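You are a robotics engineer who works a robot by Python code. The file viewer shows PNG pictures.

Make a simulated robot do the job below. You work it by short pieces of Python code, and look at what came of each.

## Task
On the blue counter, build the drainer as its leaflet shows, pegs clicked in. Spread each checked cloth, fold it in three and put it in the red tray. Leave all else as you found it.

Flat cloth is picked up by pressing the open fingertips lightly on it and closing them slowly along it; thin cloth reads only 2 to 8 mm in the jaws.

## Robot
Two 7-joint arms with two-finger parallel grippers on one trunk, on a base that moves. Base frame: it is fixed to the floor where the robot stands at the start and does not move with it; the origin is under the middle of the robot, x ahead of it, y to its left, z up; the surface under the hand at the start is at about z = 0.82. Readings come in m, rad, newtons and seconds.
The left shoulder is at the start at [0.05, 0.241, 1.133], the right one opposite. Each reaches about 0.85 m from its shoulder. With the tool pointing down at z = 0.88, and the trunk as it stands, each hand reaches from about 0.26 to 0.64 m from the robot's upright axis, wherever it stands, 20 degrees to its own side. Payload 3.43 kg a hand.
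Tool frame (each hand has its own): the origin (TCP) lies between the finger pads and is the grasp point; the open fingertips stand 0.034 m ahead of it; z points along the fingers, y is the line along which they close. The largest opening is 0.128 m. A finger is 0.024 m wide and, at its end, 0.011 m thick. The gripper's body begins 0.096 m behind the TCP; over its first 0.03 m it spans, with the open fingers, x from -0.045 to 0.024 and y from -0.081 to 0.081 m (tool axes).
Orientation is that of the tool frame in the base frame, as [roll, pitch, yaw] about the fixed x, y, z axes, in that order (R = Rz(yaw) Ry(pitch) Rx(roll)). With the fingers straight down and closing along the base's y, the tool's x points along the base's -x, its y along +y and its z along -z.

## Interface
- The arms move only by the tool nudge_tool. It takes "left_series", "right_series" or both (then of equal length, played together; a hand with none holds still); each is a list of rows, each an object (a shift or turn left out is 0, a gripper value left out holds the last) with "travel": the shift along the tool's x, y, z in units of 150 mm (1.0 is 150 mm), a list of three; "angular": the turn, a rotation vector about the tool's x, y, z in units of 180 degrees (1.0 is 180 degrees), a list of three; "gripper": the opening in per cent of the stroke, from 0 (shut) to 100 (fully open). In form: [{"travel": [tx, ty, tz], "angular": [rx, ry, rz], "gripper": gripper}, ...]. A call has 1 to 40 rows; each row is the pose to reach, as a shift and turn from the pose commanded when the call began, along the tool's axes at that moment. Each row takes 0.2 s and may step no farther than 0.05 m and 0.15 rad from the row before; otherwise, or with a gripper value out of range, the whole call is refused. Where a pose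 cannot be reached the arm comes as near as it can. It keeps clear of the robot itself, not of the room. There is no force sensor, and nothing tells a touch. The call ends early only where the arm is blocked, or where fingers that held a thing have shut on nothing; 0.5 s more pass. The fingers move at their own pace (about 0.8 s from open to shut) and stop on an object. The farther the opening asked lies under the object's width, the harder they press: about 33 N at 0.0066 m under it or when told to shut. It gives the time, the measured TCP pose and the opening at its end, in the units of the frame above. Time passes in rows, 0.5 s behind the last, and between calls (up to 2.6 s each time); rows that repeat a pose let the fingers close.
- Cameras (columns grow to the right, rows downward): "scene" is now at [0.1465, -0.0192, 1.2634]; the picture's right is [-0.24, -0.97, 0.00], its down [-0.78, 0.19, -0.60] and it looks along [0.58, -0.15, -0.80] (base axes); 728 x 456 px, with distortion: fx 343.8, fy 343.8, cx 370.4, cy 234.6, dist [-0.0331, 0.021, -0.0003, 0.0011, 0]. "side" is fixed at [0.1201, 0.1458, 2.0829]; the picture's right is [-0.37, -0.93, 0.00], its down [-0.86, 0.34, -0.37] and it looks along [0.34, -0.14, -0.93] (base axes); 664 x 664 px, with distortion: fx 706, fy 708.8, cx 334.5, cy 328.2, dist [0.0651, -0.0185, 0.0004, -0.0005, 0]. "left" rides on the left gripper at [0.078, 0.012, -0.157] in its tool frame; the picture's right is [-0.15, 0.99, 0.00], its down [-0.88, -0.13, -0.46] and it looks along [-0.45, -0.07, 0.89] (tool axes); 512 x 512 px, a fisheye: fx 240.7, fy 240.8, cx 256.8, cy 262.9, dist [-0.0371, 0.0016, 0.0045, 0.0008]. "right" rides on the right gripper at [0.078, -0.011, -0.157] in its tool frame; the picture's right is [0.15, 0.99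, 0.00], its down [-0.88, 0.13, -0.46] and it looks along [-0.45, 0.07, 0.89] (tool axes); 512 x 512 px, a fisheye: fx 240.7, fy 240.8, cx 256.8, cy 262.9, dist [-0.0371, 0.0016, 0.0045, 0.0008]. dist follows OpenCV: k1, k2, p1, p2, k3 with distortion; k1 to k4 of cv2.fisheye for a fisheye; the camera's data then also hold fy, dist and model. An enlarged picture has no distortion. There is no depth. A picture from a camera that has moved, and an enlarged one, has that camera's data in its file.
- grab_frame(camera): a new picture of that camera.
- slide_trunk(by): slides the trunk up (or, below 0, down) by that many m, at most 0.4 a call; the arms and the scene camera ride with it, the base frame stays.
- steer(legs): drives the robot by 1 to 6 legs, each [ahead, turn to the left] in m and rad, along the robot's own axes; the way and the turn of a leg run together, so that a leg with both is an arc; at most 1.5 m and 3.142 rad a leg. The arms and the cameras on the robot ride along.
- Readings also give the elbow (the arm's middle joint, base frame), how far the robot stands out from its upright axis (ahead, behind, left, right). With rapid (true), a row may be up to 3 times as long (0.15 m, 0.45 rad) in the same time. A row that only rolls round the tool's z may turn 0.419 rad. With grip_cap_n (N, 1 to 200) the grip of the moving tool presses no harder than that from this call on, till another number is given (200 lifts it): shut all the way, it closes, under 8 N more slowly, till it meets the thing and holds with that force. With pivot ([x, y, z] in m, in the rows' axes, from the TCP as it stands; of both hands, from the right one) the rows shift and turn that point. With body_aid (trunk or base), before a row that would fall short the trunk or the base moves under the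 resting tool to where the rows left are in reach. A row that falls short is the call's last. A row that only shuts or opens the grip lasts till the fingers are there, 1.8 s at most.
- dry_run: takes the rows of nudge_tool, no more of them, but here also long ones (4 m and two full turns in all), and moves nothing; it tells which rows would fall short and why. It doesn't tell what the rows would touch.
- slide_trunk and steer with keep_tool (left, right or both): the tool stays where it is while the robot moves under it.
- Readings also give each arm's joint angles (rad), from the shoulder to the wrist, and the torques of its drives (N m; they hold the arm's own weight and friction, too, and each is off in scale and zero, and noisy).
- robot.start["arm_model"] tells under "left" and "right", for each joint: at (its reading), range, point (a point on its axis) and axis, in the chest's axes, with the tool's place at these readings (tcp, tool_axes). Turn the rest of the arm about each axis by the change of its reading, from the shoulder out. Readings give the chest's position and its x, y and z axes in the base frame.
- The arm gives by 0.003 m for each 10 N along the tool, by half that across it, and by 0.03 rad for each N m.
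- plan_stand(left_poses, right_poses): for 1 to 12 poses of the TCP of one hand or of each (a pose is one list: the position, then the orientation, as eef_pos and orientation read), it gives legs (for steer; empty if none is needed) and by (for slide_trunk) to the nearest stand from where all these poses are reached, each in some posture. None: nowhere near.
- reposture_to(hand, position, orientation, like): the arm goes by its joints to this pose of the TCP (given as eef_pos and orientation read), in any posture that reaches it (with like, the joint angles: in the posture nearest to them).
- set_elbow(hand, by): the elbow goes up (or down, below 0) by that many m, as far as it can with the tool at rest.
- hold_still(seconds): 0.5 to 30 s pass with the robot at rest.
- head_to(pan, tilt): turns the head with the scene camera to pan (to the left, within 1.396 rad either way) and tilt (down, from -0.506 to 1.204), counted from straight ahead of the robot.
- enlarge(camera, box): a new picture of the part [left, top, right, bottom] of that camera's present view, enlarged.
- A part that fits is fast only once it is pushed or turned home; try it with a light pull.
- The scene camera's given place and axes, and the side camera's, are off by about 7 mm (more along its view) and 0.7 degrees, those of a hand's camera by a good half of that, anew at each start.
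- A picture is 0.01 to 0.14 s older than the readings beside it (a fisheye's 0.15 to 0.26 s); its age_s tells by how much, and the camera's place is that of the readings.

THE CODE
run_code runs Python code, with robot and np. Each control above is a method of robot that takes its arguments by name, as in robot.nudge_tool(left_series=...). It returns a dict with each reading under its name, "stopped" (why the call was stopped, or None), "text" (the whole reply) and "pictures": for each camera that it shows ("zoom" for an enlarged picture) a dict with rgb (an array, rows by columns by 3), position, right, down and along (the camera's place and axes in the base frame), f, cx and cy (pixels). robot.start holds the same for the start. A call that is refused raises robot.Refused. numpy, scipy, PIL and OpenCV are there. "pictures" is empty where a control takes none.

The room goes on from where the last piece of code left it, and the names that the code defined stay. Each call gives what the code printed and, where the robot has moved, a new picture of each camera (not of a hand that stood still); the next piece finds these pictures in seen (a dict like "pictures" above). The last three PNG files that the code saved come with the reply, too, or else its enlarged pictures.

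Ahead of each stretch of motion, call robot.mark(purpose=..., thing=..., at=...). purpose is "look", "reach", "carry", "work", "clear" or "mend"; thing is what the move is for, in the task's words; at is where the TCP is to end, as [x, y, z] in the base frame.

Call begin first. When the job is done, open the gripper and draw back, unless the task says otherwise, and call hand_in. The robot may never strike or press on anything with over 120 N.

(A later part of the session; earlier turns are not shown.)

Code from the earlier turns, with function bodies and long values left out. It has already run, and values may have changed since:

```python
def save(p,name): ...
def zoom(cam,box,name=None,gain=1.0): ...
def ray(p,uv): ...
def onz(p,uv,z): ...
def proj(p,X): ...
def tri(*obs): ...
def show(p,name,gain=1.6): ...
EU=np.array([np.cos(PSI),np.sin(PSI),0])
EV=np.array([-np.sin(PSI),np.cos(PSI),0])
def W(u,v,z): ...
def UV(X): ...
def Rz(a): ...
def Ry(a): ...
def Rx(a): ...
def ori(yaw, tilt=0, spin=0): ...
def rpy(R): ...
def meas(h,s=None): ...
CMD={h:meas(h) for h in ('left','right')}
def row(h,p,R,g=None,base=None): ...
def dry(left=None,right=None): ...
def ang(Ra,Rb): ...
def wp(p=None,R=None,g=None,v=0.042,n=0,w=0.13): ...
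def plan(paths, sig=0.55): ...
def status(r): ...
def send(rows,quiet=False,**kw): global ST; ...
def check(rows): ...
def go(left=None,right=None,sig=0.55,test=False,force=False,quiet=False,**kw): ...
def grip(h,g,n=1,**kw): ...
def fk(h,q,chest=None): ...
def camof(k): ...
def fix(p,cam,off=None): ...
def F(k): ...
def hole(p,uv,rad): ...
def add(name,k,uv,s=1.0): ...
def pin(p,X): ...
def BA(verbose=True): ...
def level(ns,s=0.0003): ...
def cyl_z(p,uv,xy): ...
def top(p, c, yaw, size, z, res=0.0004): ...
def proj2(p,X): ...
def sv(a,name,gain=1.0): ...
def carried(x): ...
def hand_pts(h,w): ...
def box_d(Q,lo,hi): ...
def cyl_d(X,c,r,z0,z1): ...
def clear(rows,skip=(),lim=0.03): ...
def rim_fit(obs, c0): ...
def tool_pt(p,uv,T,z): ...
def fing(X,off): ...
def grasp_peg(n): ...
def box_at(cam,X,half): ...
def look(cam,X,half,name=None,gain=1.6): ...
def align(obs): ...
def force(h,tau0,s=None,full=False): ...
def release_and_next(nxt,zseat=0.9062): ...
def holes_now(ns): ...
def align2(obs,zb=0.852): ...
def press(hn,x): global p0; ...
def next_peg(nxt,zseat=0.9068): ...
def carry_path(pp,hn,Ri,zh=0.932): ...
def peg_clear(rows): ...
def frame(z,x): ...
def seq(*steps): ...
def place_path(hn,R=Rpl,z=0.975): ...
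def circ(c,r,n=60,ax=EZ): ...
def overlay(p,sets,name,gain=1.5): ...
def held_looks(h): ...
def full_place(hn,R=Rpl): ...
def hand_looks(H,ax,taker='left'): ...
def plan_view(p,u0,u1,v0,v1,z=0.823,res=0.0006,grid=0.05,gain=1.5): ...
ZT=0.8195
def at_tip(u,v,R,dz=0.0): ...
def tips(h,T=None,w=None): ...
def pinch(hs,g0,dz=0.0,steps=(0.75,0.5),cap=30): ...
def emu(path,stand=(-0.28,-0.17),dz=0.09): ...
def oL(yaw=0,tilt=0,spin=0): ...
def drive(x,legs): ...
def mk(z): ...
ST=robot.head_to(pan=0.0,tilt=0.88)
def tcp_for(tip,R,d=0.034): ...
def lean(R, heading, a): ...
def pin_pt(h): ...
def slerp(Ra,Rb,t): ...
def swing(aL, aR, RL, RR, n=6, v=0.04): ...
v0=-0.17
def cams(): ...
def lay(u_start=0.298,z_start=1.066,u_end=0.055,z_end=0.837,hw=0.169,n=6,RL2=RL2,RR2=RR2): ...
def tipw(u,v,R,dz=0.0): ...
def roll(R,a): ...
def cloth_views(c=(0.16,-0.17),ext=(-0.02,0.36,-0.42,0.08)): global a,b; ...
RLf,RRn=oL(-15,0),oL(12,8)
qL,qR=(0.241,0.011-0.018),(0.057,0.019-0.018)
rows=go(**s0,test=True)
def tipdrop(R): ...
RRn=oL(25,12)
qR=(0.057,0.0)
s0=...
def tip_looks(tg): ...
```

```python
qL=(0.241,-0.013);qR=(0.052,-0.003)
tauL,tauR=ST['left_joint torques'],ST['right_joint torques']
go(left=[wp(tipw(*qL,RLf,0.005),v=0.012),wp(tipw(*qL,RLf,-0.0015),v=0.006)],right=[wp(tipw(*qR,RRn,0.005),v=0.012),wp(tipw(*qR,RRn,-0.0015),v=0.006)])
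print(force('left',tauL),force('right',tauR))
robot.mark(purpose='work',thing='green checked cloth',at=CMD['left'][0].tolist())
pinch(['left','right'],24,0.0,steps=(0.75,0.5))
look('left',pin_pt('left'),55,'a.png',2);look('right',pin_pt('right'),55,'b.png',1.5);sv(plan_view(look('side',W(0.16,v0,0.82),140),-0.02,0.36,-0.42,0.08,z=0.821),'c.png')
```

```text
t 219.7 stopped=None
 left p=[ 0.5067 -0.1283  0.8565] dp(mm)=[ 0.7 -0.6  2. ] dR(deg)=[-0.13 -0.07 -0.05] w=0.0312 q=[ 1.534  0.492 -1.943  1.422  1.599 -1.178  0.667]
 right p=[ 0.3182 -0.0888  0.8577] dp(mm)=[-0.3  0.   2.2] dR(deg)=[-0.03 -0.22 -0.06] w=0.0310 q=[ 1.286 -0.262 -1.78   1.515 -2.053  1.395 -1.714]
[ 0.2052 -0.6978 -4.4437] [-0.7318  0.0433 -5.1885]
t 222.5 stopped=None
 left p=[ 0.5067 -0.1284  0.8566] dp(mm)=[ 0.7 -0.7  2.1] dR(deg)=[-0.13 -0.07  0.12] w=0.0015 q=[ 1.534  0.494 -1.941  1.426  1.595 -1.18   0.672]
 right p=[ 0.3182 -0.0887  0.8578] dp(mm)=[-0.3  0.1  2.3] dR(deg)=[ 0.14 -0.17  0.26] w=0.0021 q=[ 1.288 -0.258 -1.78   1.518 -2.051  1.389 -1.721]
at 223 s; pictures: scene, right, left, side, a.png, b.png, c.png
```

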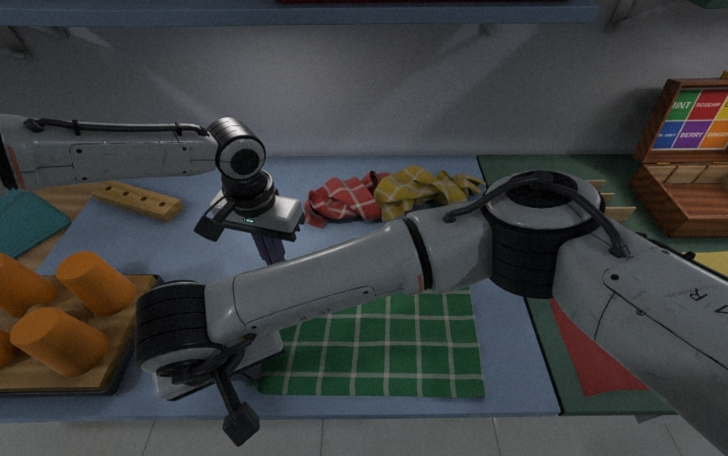

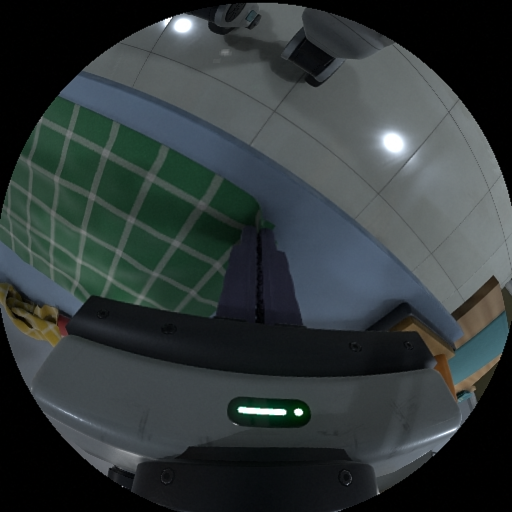

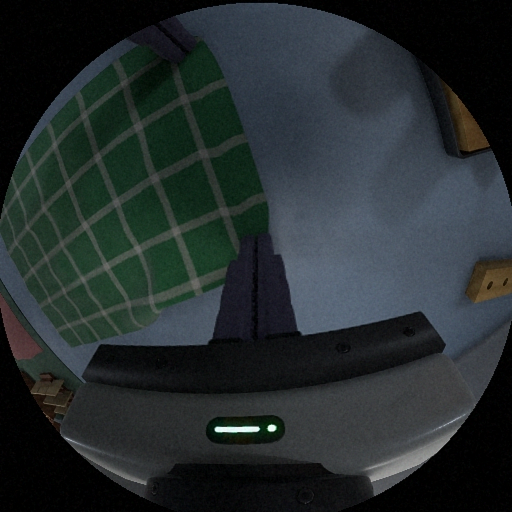

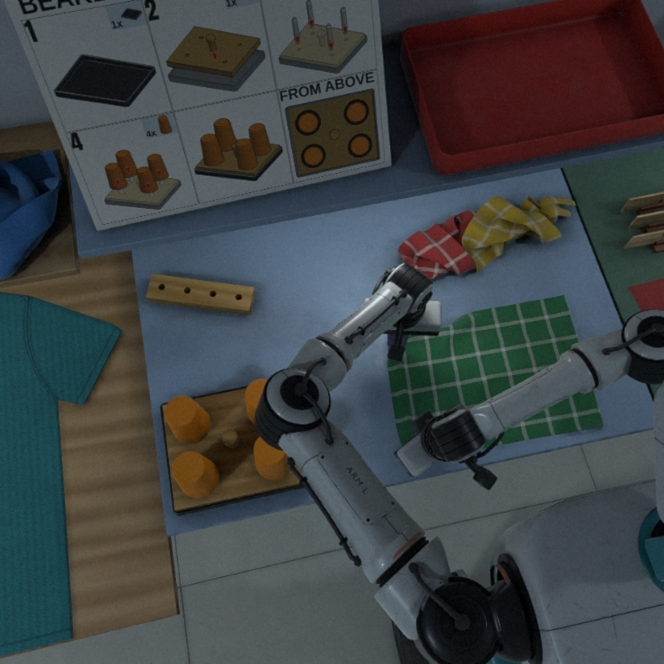

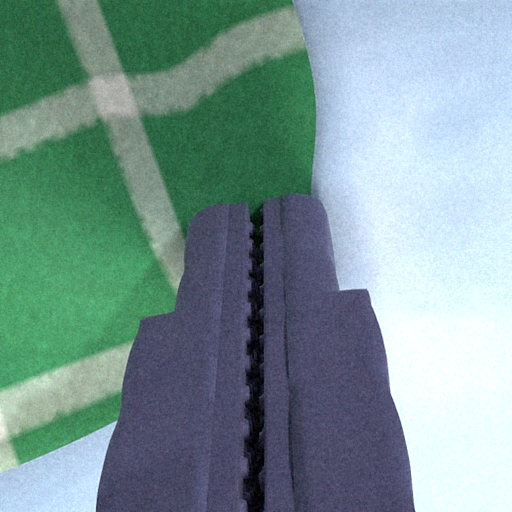

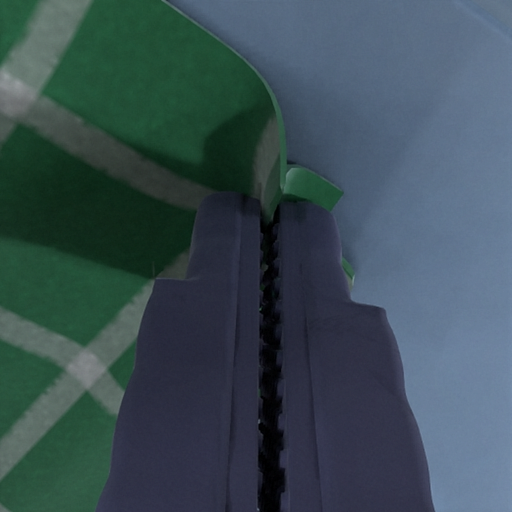

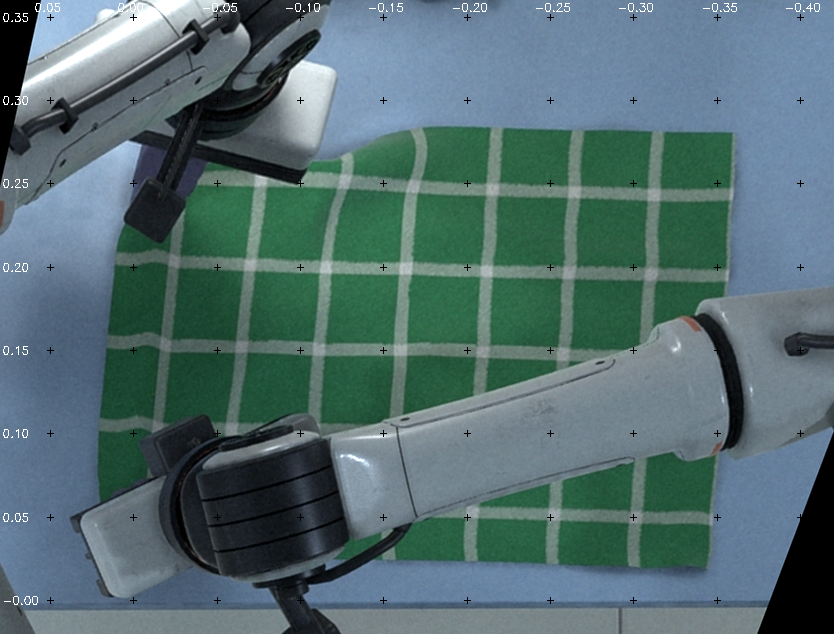

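```python
def fold_wps(q0,q1,R0,R1,ts,apex=0.085,zend=0.008):
    L=[]
    for t in ts:
        q=np.array(q0)+(np.array(q1)-np.array(q0))*(1-np.cos(np.pi*t))/2*0.5+(np.array(q1)-np.array(q0))*t*0.5
        R=slerp(R0,R1,t);z=apex*np.sin(np.pi*t)+zend*t
        L.append(wp(W(q[0],q[1],ZT+0.003+z)-0.034*R[:,2]+[0,0,0.012*np.hypot(R[2,0],R[2,1])],R,v=0.022))
    return L
eL,eR=(0.237,-0.196),(0.047,-0.178);RLe,RRe=roll(RLf,12),roll(oL(12,8),30)
sA={'left':fold_wps(qL,eL,RLf,RLe,[0.1,0.2]),'right':fold_wps(qR,eR,RRn,RRe,[0.1,0.2])}
ts=np.linspace(0.3,1,8)
sB={'left':fold_wps(qL,eL,RLf,RLe,ts),'right':fold_wps(qR,eR,RRn,RRe,ts)}
A=seq(sA,sB);print(check(A));clear(A,lim=0.06)
robot.mark(purpose='work',thing='green checked cloth',at=sB['left'][-1]['p'].tolist())
go(**sA)
look('left',pin_pt('left'),90,'a.png',2);look('right',pin_pt('right'),90,'b.png',1.5);
```

```text
every row is in reach
clearance: {'l:counter': (0.005, 0), 'l:shelf': (0.039, 8), 'r:counter': (0.004, 0)}
t 224.0 stopped=None
 left p=[ 0.5008 -0.1557  0.9086] dp(mm)=[-0.1  0.1  0.1] dR(deg)=[-0.23  0.3   0.12] w=0.0015 q=[ 1.63   0.428 -1.913  1.447  1.651 -1.297  0.738]
 right p=[ 0.3098 -0.1188  0.9099] dp(mm)=[ 0.4 -0.2 -0.1] dR(deg)=[-0.31 -0.25  0.12] w=0.0019 q=[ 1.351 -0.089 -1.676  1.778 -2.026  1.424 -1.623]
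at 224 s; pictures: scene, right, left, side, a.png, b.png
```

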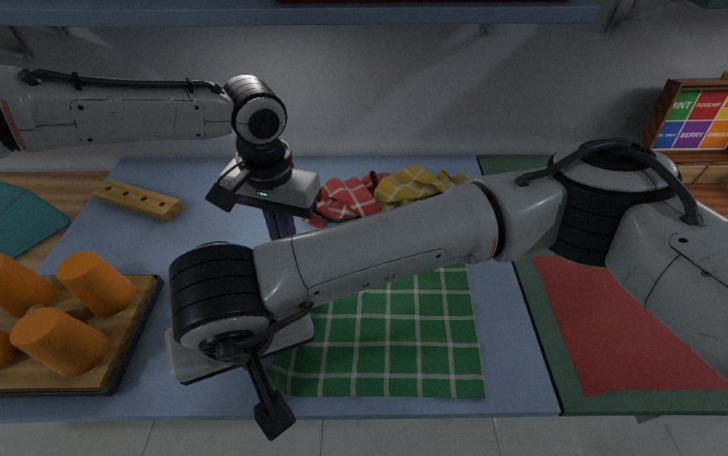

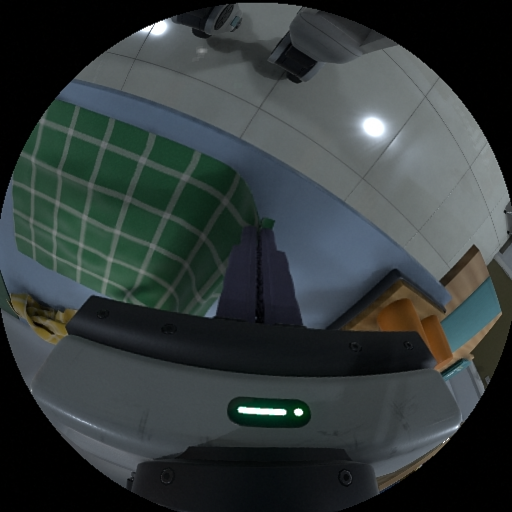

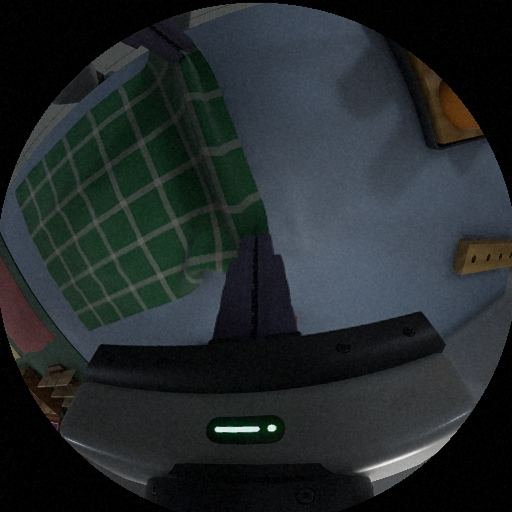

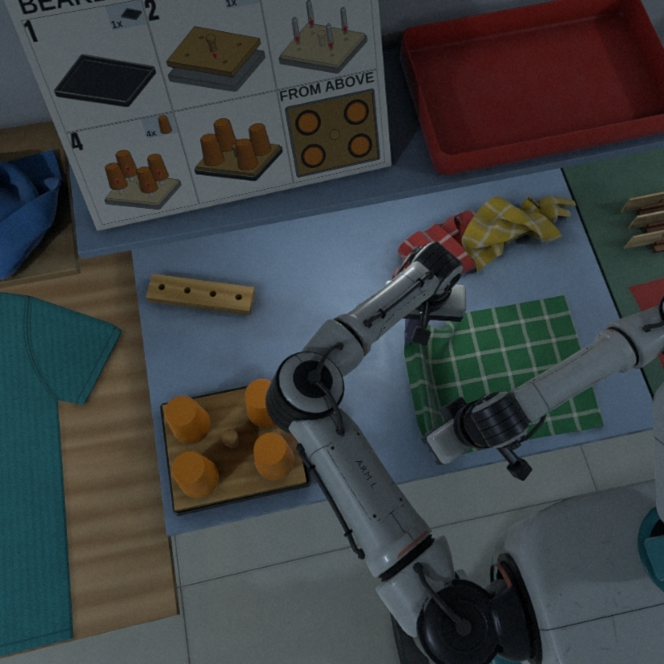

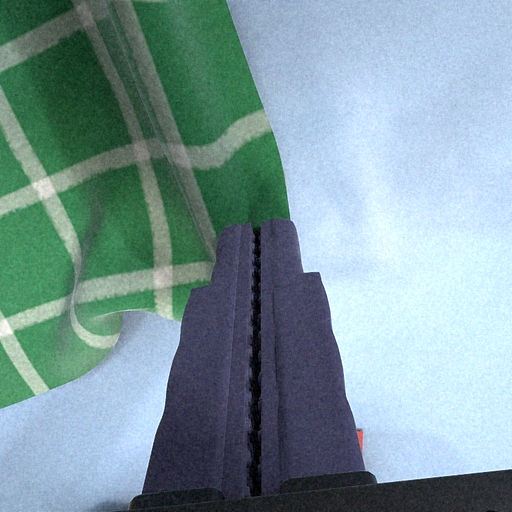

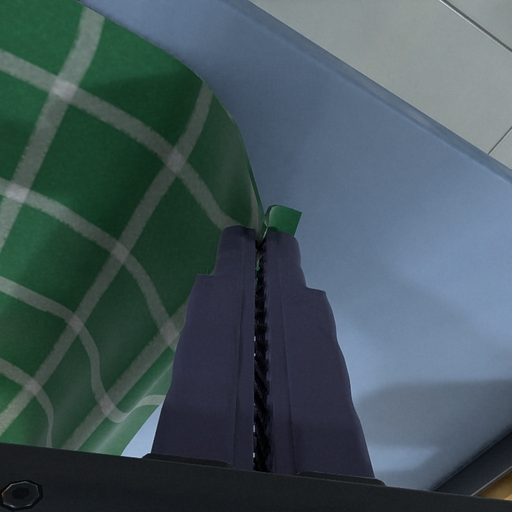

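```python
go(**sB)
look('left',pin_pt('left')-0.04*EU,110,'a.png',2);look('right',pin_pt('right'),110,'b.png',1.5);sv(plan_view(look('side',W(0.16,v0,0.82),140),-0.02,0.36,-0.42,0.08,z=0.821),'c.png')
```

```text
t 227.1 stopped=None
 left p=[ 0.4723 -0.3152  0.8657] dp(mm)=[ 0.2 -0.4 -0.6] dR(deg)=[0.06 0.42 0.16] w=0.0015 q=[ 1.475 -0.215 -1.93   0.831  1.632 -1.443  0.796]
 right p=[ 0.2821 -0.2779  0.866 ] dp(mm)=[ 1.  -1.   0.4] dR(deg)=[-0.12 -0.2   0.29] w=0.0019 q=[ 1.08   0.768 -1.682  2.264 -2.293  0.913 -1.709]
at 227 s; pictures: scene, right, left, side, a.png, b.png, c.png
```

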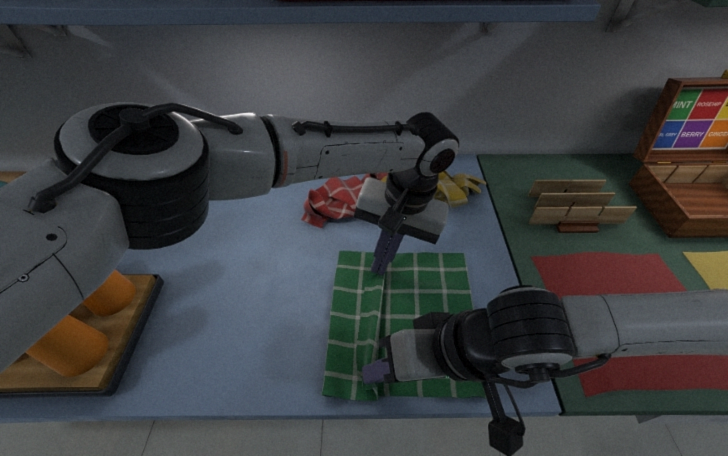

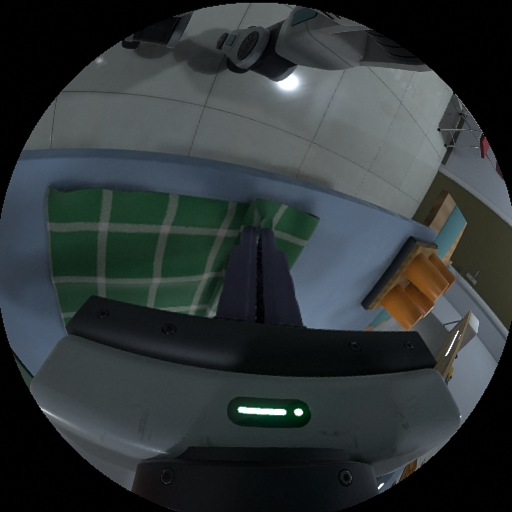

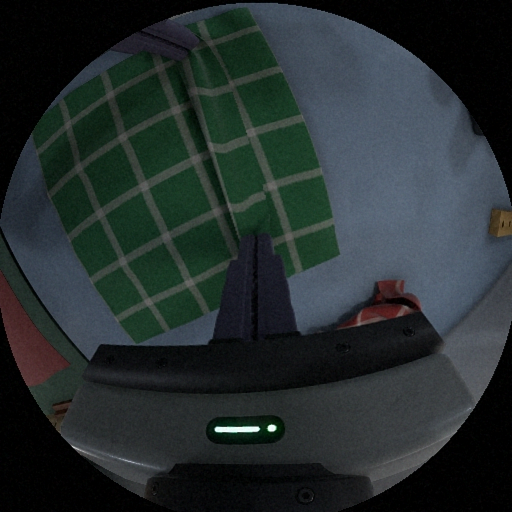

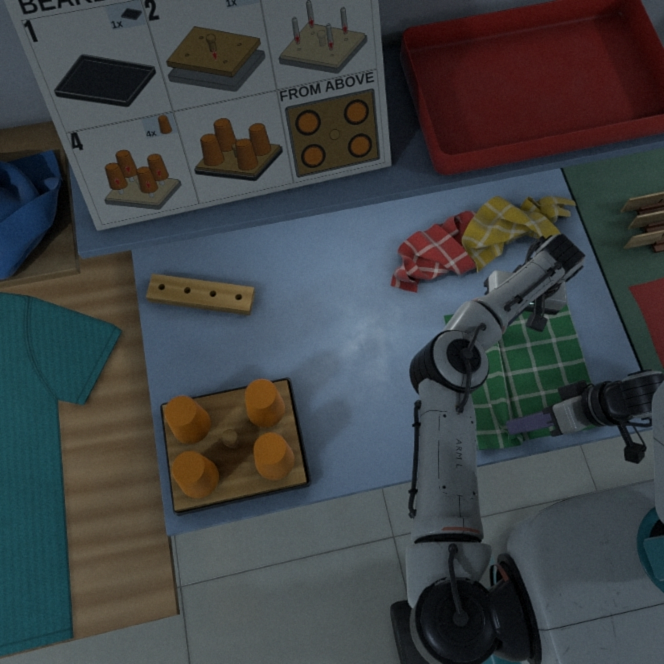

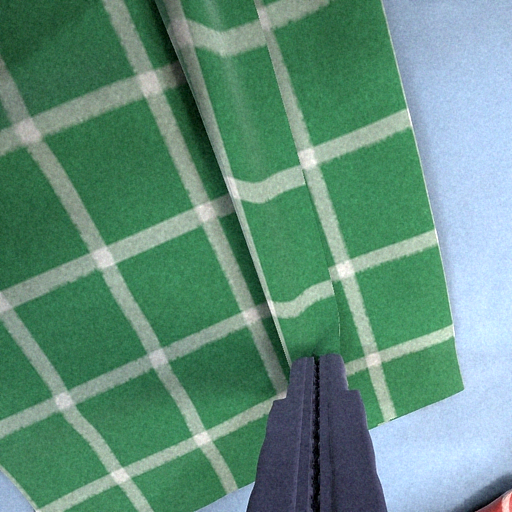

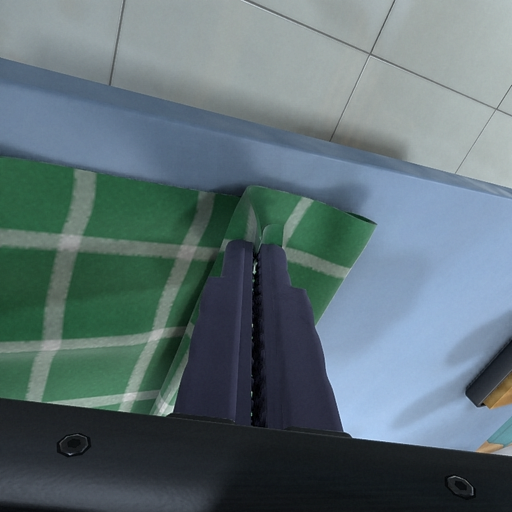

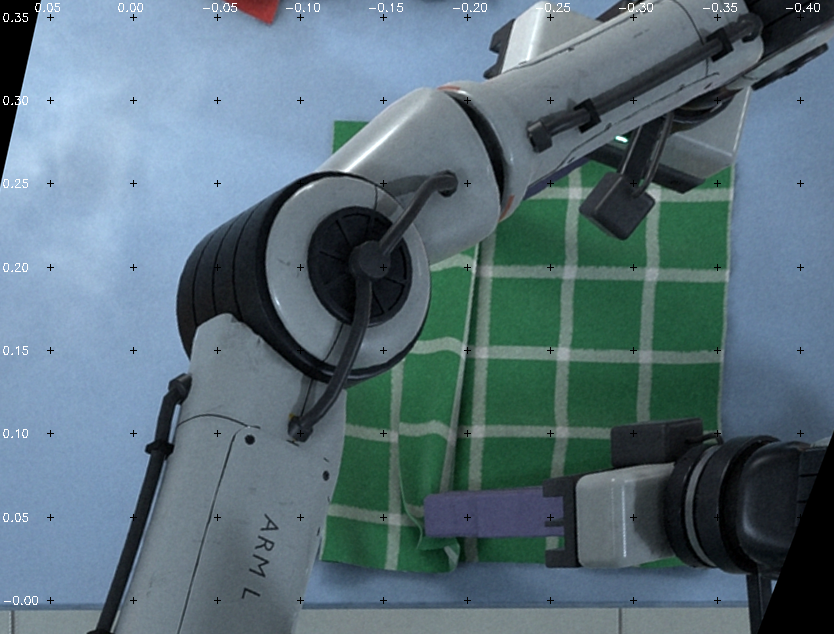

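```python
pl,pr=CMD['left'][0].copy(),CMD['right'][0].copy()
robot.mark(purpose='mend',thing='green checked cloth',at=(pl+[0,0,0.02]).tolist())
go(left=[wp(pl+0.005*EU+0.012*EV+[0,0,0.018],v=0.012)],right=[wp(pr-0.005*EU+0.012*EV+[0,0,0.018],roll(RRe,20),v=0.012)])
look('left',pin_pt('left')-0.04*EU,110,'a.png',2);look('scene',W(0.15,-0.19,0.83),130,'b.png',1.6);
```

```text
t 228.6 stopped=None
 left p=[ 0.4767 -0.304   0.8827] dp(mm)=[-2.2 -0.2 -1.6] dR(deg)=[0.12 0.83 0.05] w=0.0015 q=[ 1.522 -0.173 -1.941  0.888  1.674 -1.45   0.796]
 right p=[ 0.2819 -0.2668  0.8841] dp(mm)=[ 3.9 -2.5  0.5] dR(deg)=[-0.21 -0.56 -0.39] w=0.0019 q=[ 0.953  0.934 -1.67   2.239 -2.281  0.447 -1.855]
at 229 s; pictures: scene, right, left, side, a.png, b.png
```

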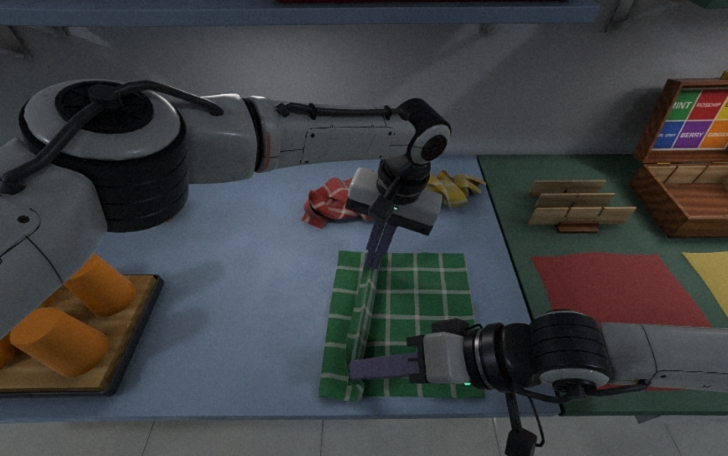

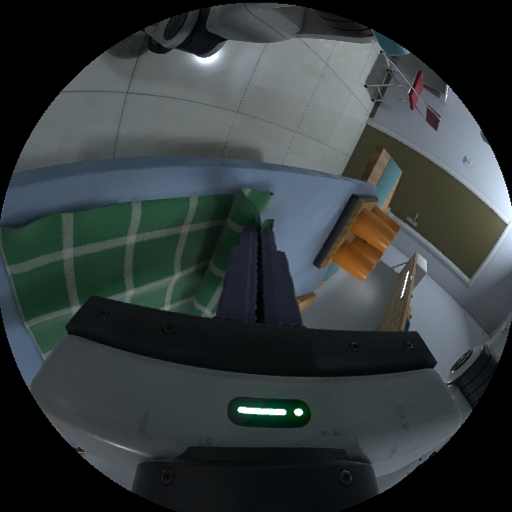

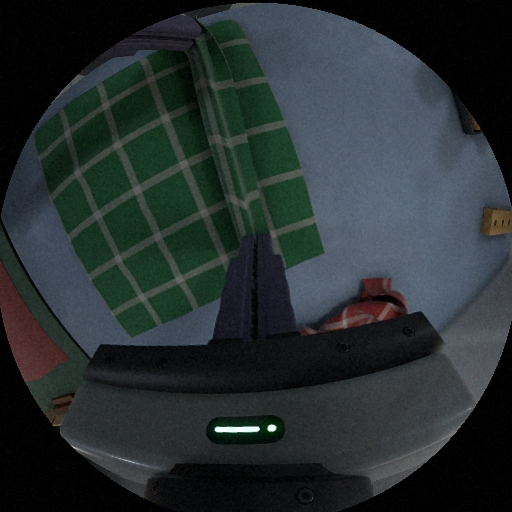

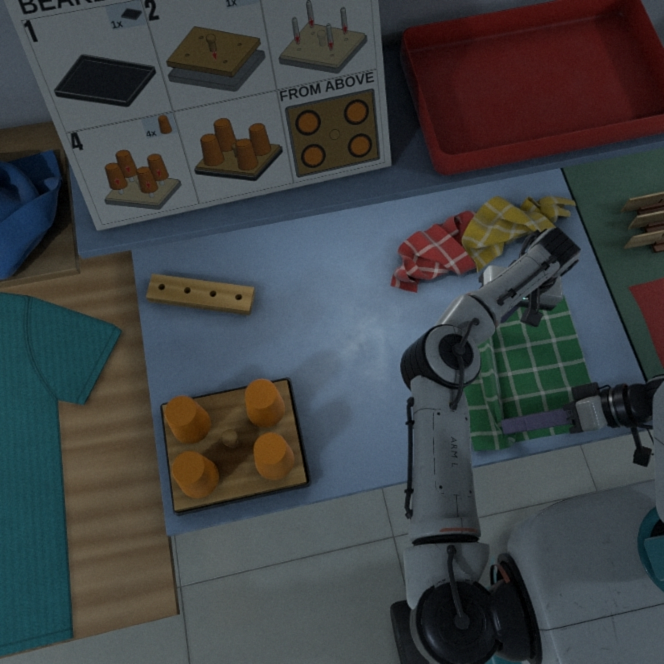

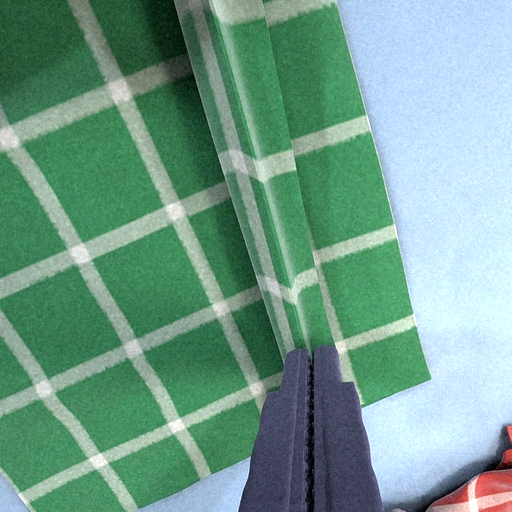

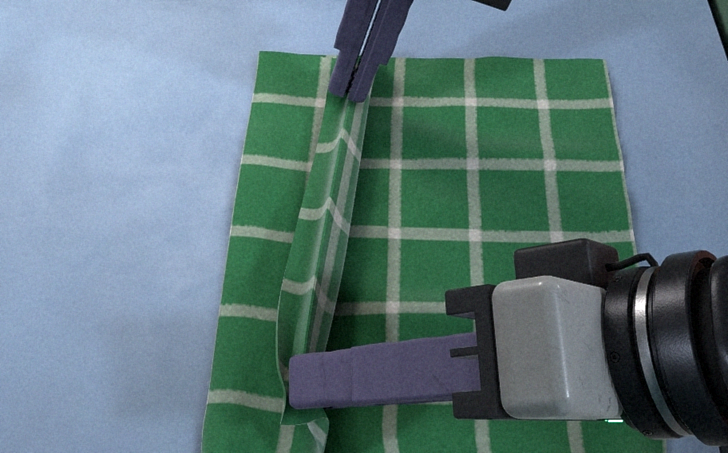

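```python
pl,pr=CMD['left'][0].copy(),CMD['right'][0].copy()
robot.mark(purpose='work',thing='green checked cloth',at=(pl-0.024*EV).tolist())
go(left=[wp(pl-0.002*EU-0.024*EV-[0,0,0.008],v=0.012)],right=[wp(pr+0.002*EU-0.024*EV-[0,0,0.008],v=0.012)])
look('left',pin_pt('left')-0.04*EU,110,'a.png',2);look('scene',W(0.15,-0.19,0.83),130,'b.png',1.6);
```

```text
t 229.8 stopped=None
 left p=[ 0.4714 -0.3276  0.8753] dp(mm)=[-1.8 -0.5 -1. ] dR(deg)=[0.18 0.68 0.05] w=0.0015 q=[ 1.482 -0.265 -1.936  0.761  1.662 -1.461  0.77 ]
 right p=[ 0.2785 -0.2903  0.8762] dp(mm)=[ 2.3 -2.   0.6] dR(deg)=[-0.07 -0.35 -0.3 ] w=0.0019 q=[ 0.998  1.004 -1.744  2.227 -2.175  0.363 -1.979]
at 230 s; pictures: scene, right, left, side, a.png, b.png
```

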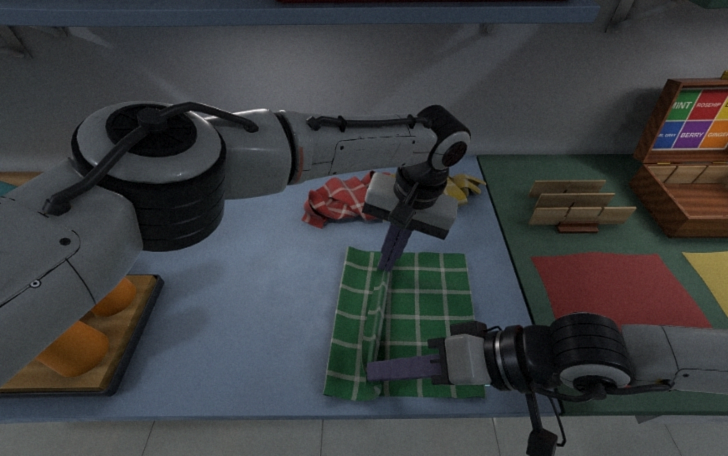

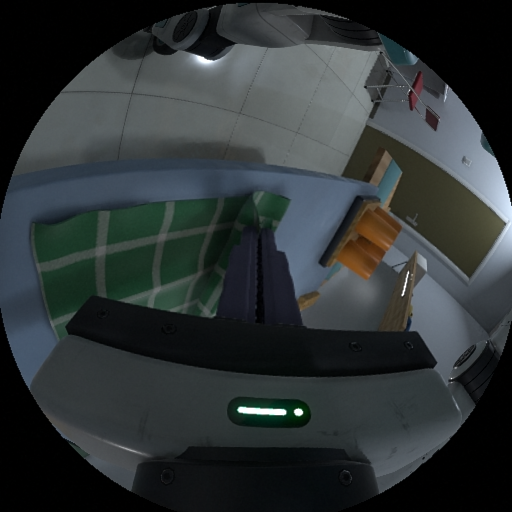

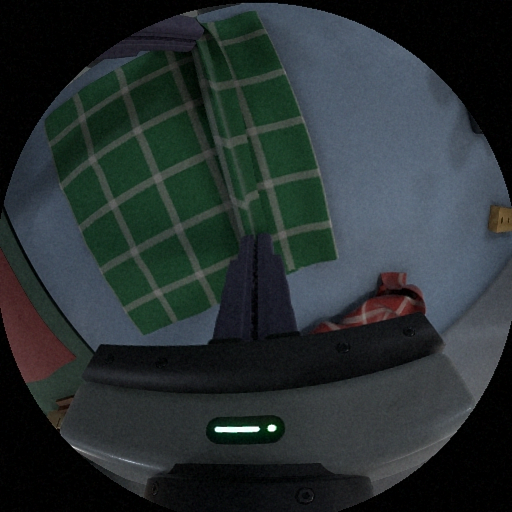

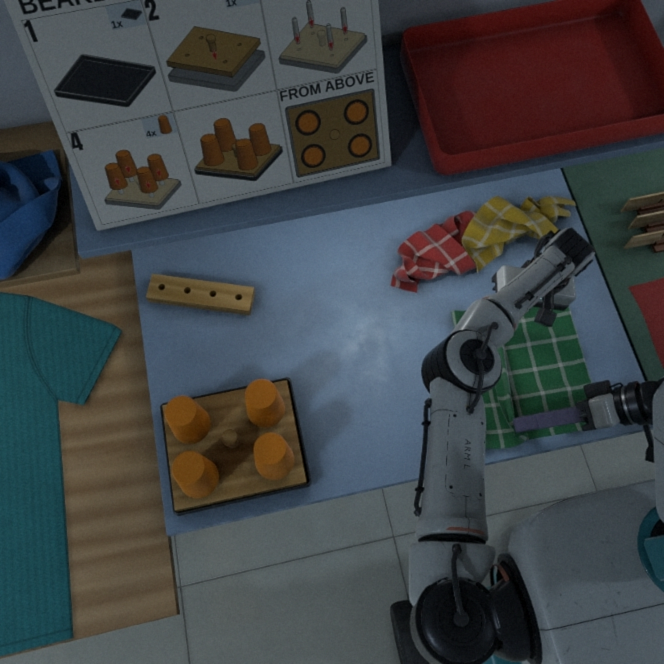

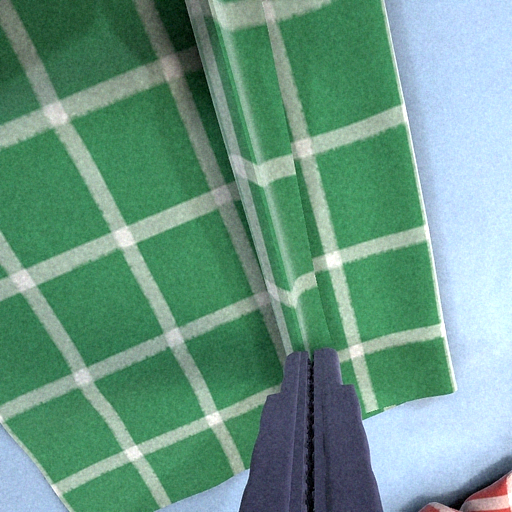

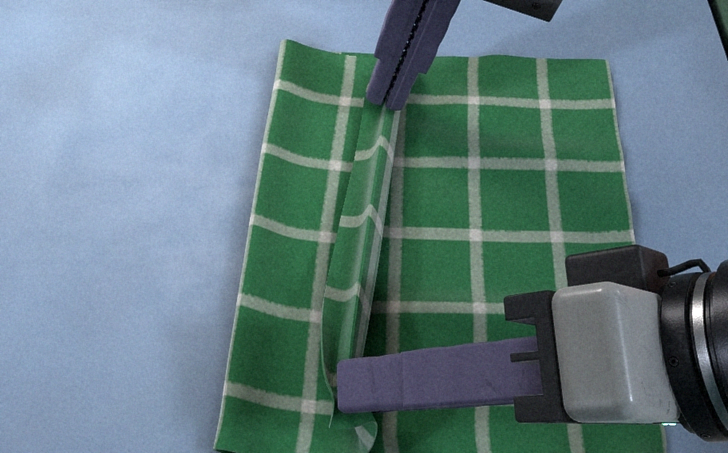

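```python
pl,pr=CMD['left'][0].copy(),CMD['right'][0].copy()
robot.mark(purpose='clear',thing='green checked cloth',at=(pl+[0,0,0.06]).tolist())
go(left=[wp(pl-0.002*EU,g=24,n=2.5),wp(pl+[0,0,0.025]+0.004*EV,v=0.015),wp(pl+[0,0,0.07]+0.05*EV-0.02*EU,RLf,v=0.03)],
   right=[wp(pr+0.002*EU,g=24,n=2.5),wp(pr+[0,0,0.02]-0.02*EV,v=0.015),wp(pr+[0,0,0.07]-0.07*EV+0.02*EU,RRe,v=0.03)])
look('left',W(0.15,-0.19,0.83),130,'a.png',2);look('scene',W(0.15,-0.19,0.83),130,'b.png',1.6);look('right',W(0.1,-0.19,0.83),130,'c.png',1.5);
```

```text
t 232.6 stopped=None
 left p=[ 0.4623 -0.2755  0.9464] dp(mm)=[ 1.  -0.9  0.1] dR(deg)=[ 0.04 -0.14 -0.05] w=0.0306 q=[ 1.658  0.154 -1.831  1.349  1.709 -1.351  0.904]
 right p=[ 0.2851 -0.3609  0.946 ] dp(mm)=[ 0.1 -0.3  0.4] dR(deg)=[0.   0.14 0.03] w=0.0310 q=[ 1.414  1.101 -1.733  2.393 -1.847  0.853 -1.991]
at 233 s; pictures: scene, right, left, side, a.png, b.png, c.png
```

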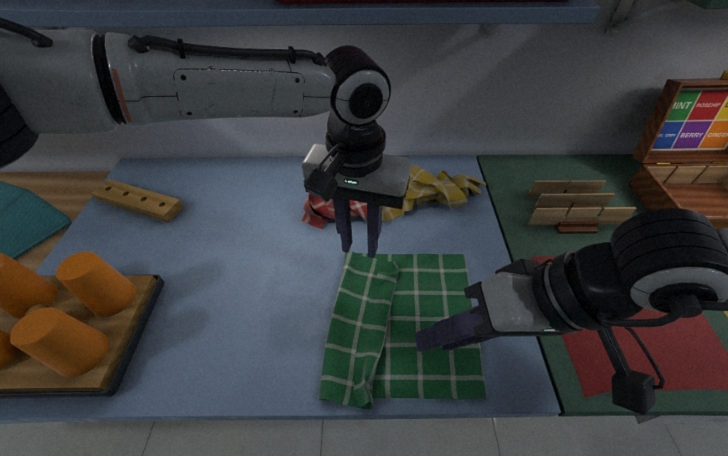

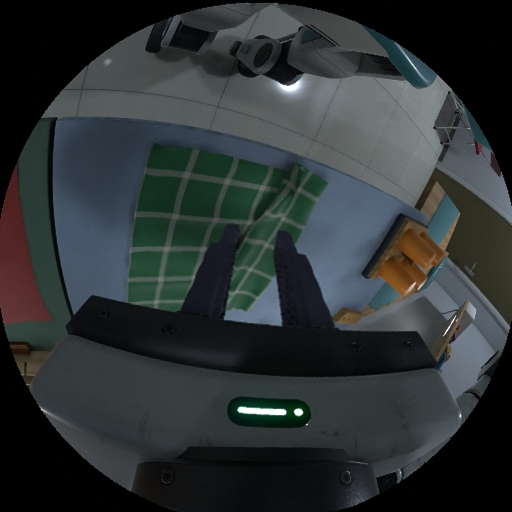

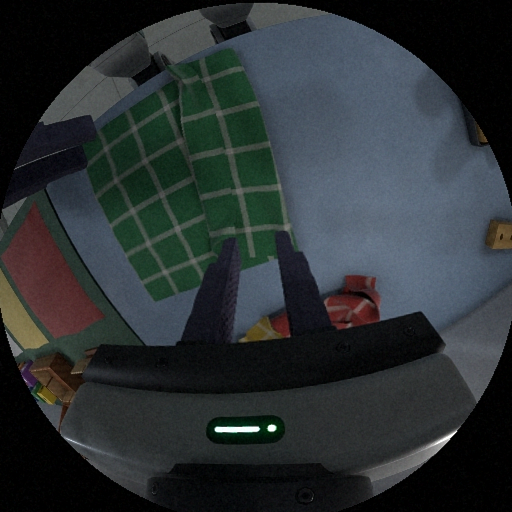

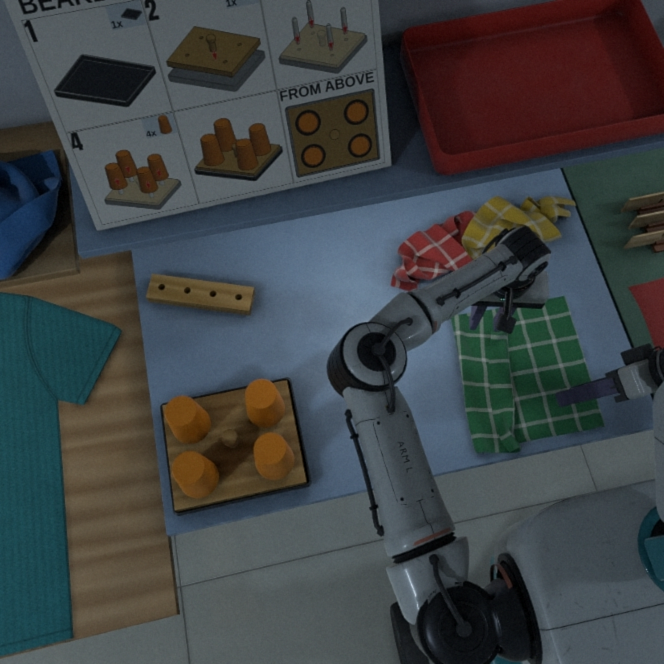

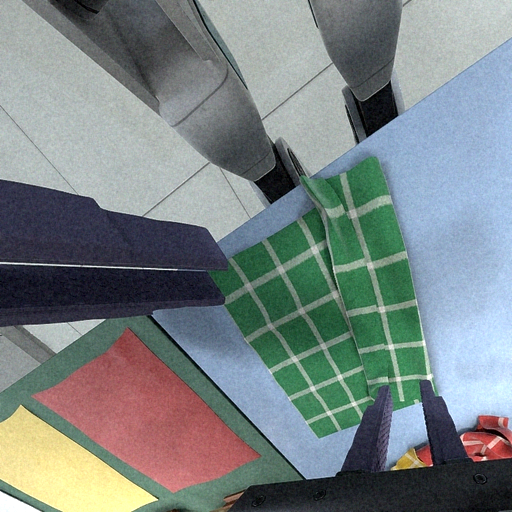

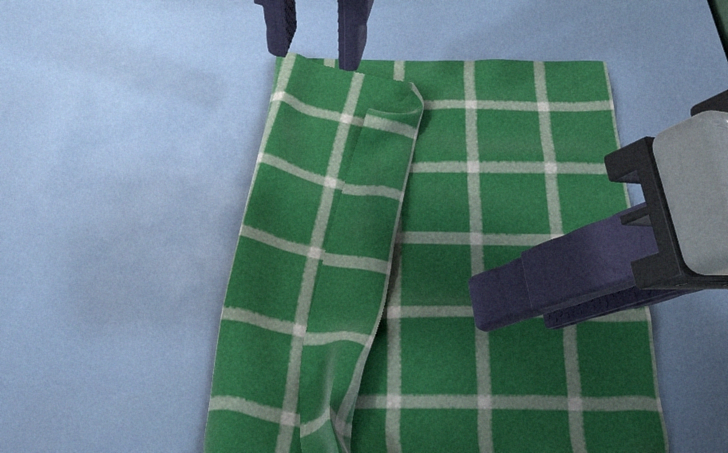

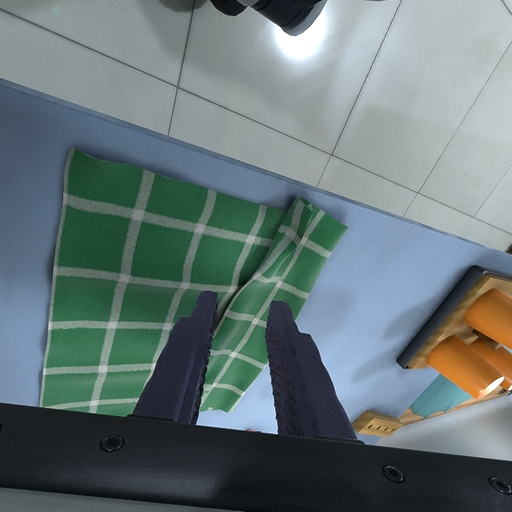

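```python
a=look('scene',W(0.15,-0.18,0.82),150);b=look('side',W(0.15,-0.18,0.82),90)
sv(plan_view(a,-0.01,0.31,-0.38,-0.08,z=0.826,res=0.0004),'a.png');sv(plan_view(b,-0.01,0.31,-0.38,-0.08,z=0.826,res=0.0004),'b.png')
look('right',W(0.05,-0.17,0.83),45,'c.png',1.6);
```

```text
at 233 s; pictures: a.png, b.png, c.png
```

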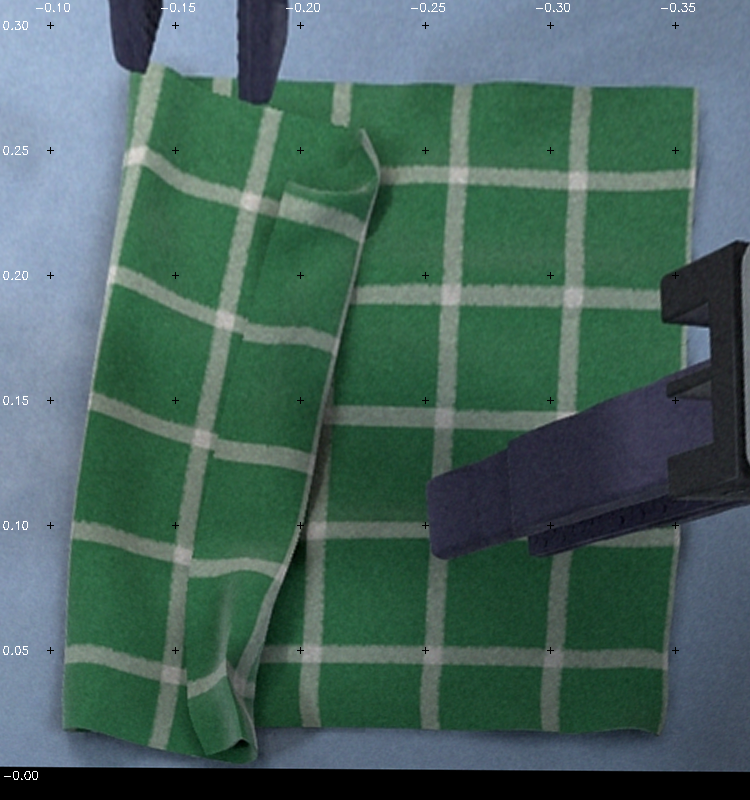

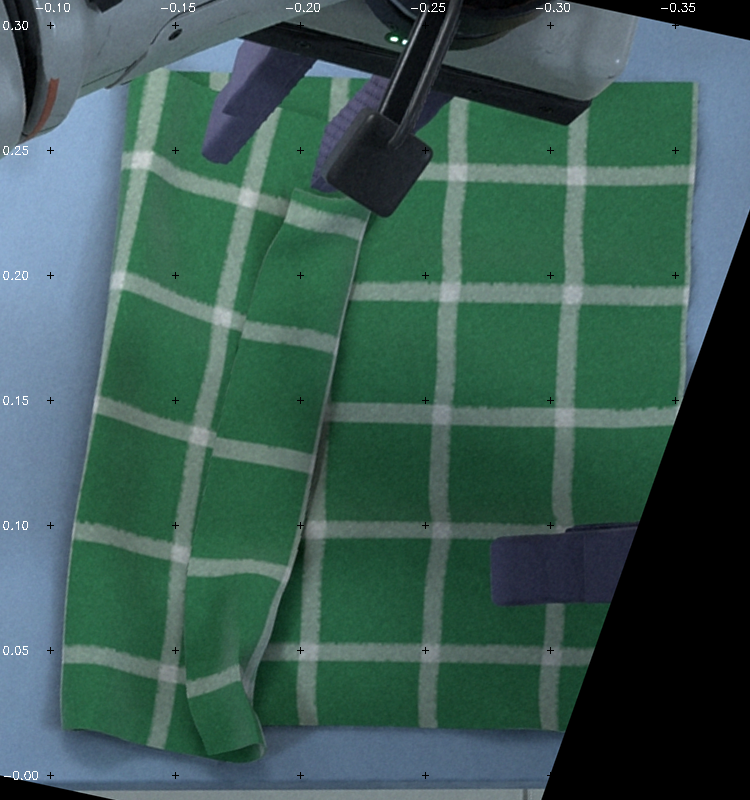

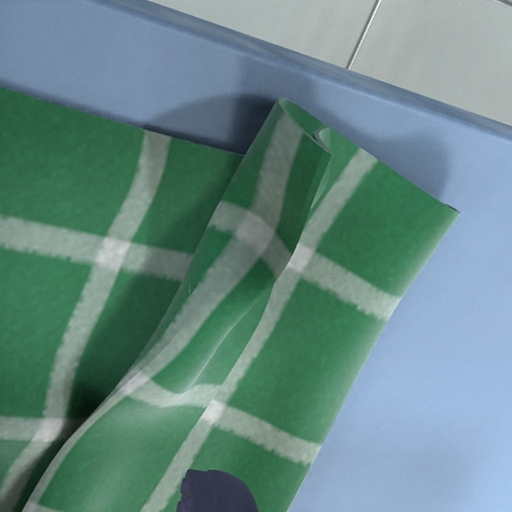

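```python
def hand_pts(h,w):
    L=[]
    for s in(-1,1):
        for z in np.linspace(-0.096,0.034,12):
            th=0.011 if z>0 else 0.018
            for x in(-0.012,0.012):
                for y in (w/2,w/2+th): L.append([x,s*y,z,0])
    for x in(-0.045,-0.02,0.0,0.024):
        for y in np.linspace(-0.081,0.081,9):
            for z in(-0.096,-0.115,-0.135,-0.155): L.append([x,y,z,0])
    L.append([0.087,0.012 if h=='left' else -0.012,-0.172,0.034]);L.append([0.055,0,-0.19,0.02])
    L+=[[0,0,-0.18,0.05],[0,0,-0.236,0.056]]
    return np.array(L)
RLh,RRh=oL(-100,30),oL(85,20,180)
hL,hR=(0.212,-0.193),(0.042,-0.165)
s0={'left':[wp(tipw(*hL,RLh,0.045),RLh,g=21),wp(tipw(*hL,RLh,0.02),v=0.02)],'right':[wp(tipw(*hR,RRh,0.05),RRh,g=21),wp(tipw(*hR,RRh,0.025),v=0.02)]}
s1={'left':[wp(tipw(hL[0]-0.013,hL[1],RLh,0.002))],'right':[wp(tipw(hR[0]+0.013,hR[1],RRh,0.002))]}
RLe,RRe=oL(-90,0),oL(90,55,180)
s2={'left':[wp(tipw(0.205,-0.125,RLh,0.11),oL(-90,20)),wp(tipw(0.21,-0.232,RLe,0.01),RLe)],'right':[wp(tipw(0.06,-0.105,RRh,0.11),oL(90,30,180)),wp(tipw(0.065,-0.215,RRe,0.01),RRe)]}
A=seq(s0,s1,s2);print(check(A));clear(A,lim=0.07)
```

```text
every row is in reach
clearance: {'l:counter': (0.003, 20), 'l:shelf': (0.059, 0), 'r:counter': (0.003, 20), 'b:hands': (0.016, 24)}
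at 233 s; pictures: scene, side
```

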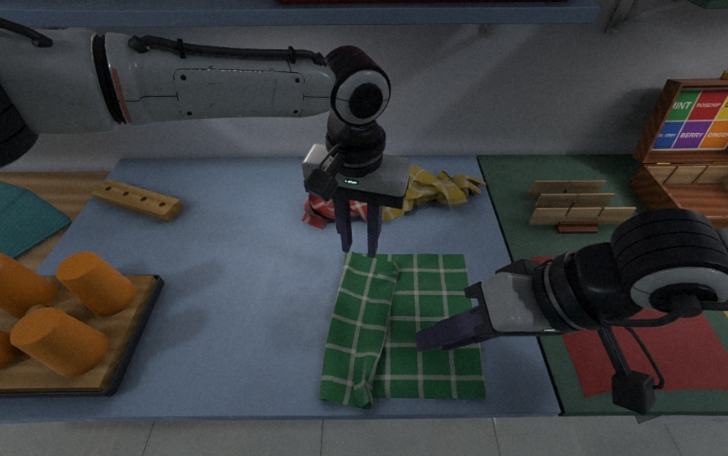

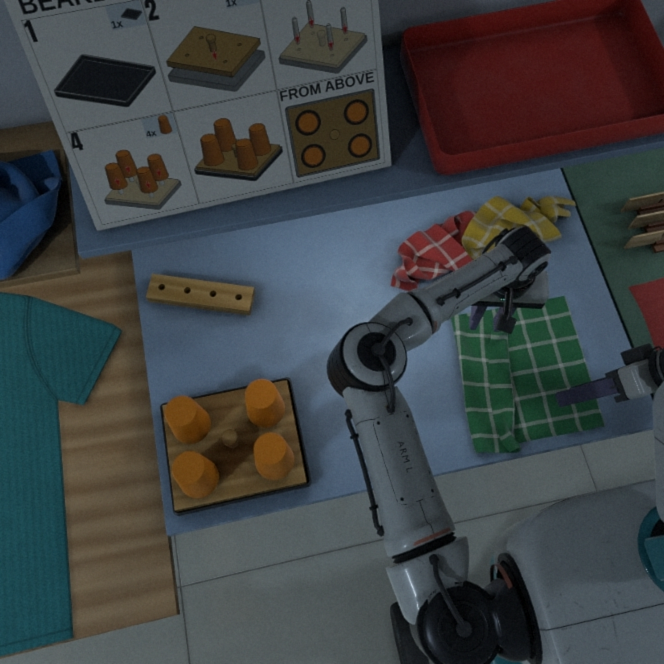

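```python
robot.mark(purpose='mend',thing='green checked cloth',at=tipw(*hL,RLh).tolist())
go(**s0)
tip_looks({'left':(tipw(*hL,RLh,0.003),RLh),'right':(tipw(*hR,RRh,0.003),RRh)})
overlay(look('scene',W(0.13,-0.18,0.83),120),[tips('left',(tipw(*hL,RLh,0.003),RLh)),tips('right',(tipw(*hR,RRh,0.003),RRh))],'c.png')
```

```text
t 236.6 stopped=None
 left p=[ 0.4526 -0.2933  0.8758] dp(mm)=[ 1.   0.  -0.2] dR(deg)=[-0.02  0.19  0.34] w=0.0264 q=[ 1.323  0.394 -1.658  1.375  1.792 -0.984 -0.895]
 right p=[ 0.2845 -0.2506  0.8817] dp(mm)=[ 0.   0.1 -0.2] dR(deg)=[-0.24  0.26  0.32] w=0.0270 q=[ 1.127  0.513 -1.564  2.142 -2.054  1.258  0.141]
at 237 s; pictures: scene, right, left, side, a.png, b.png, c.png
```

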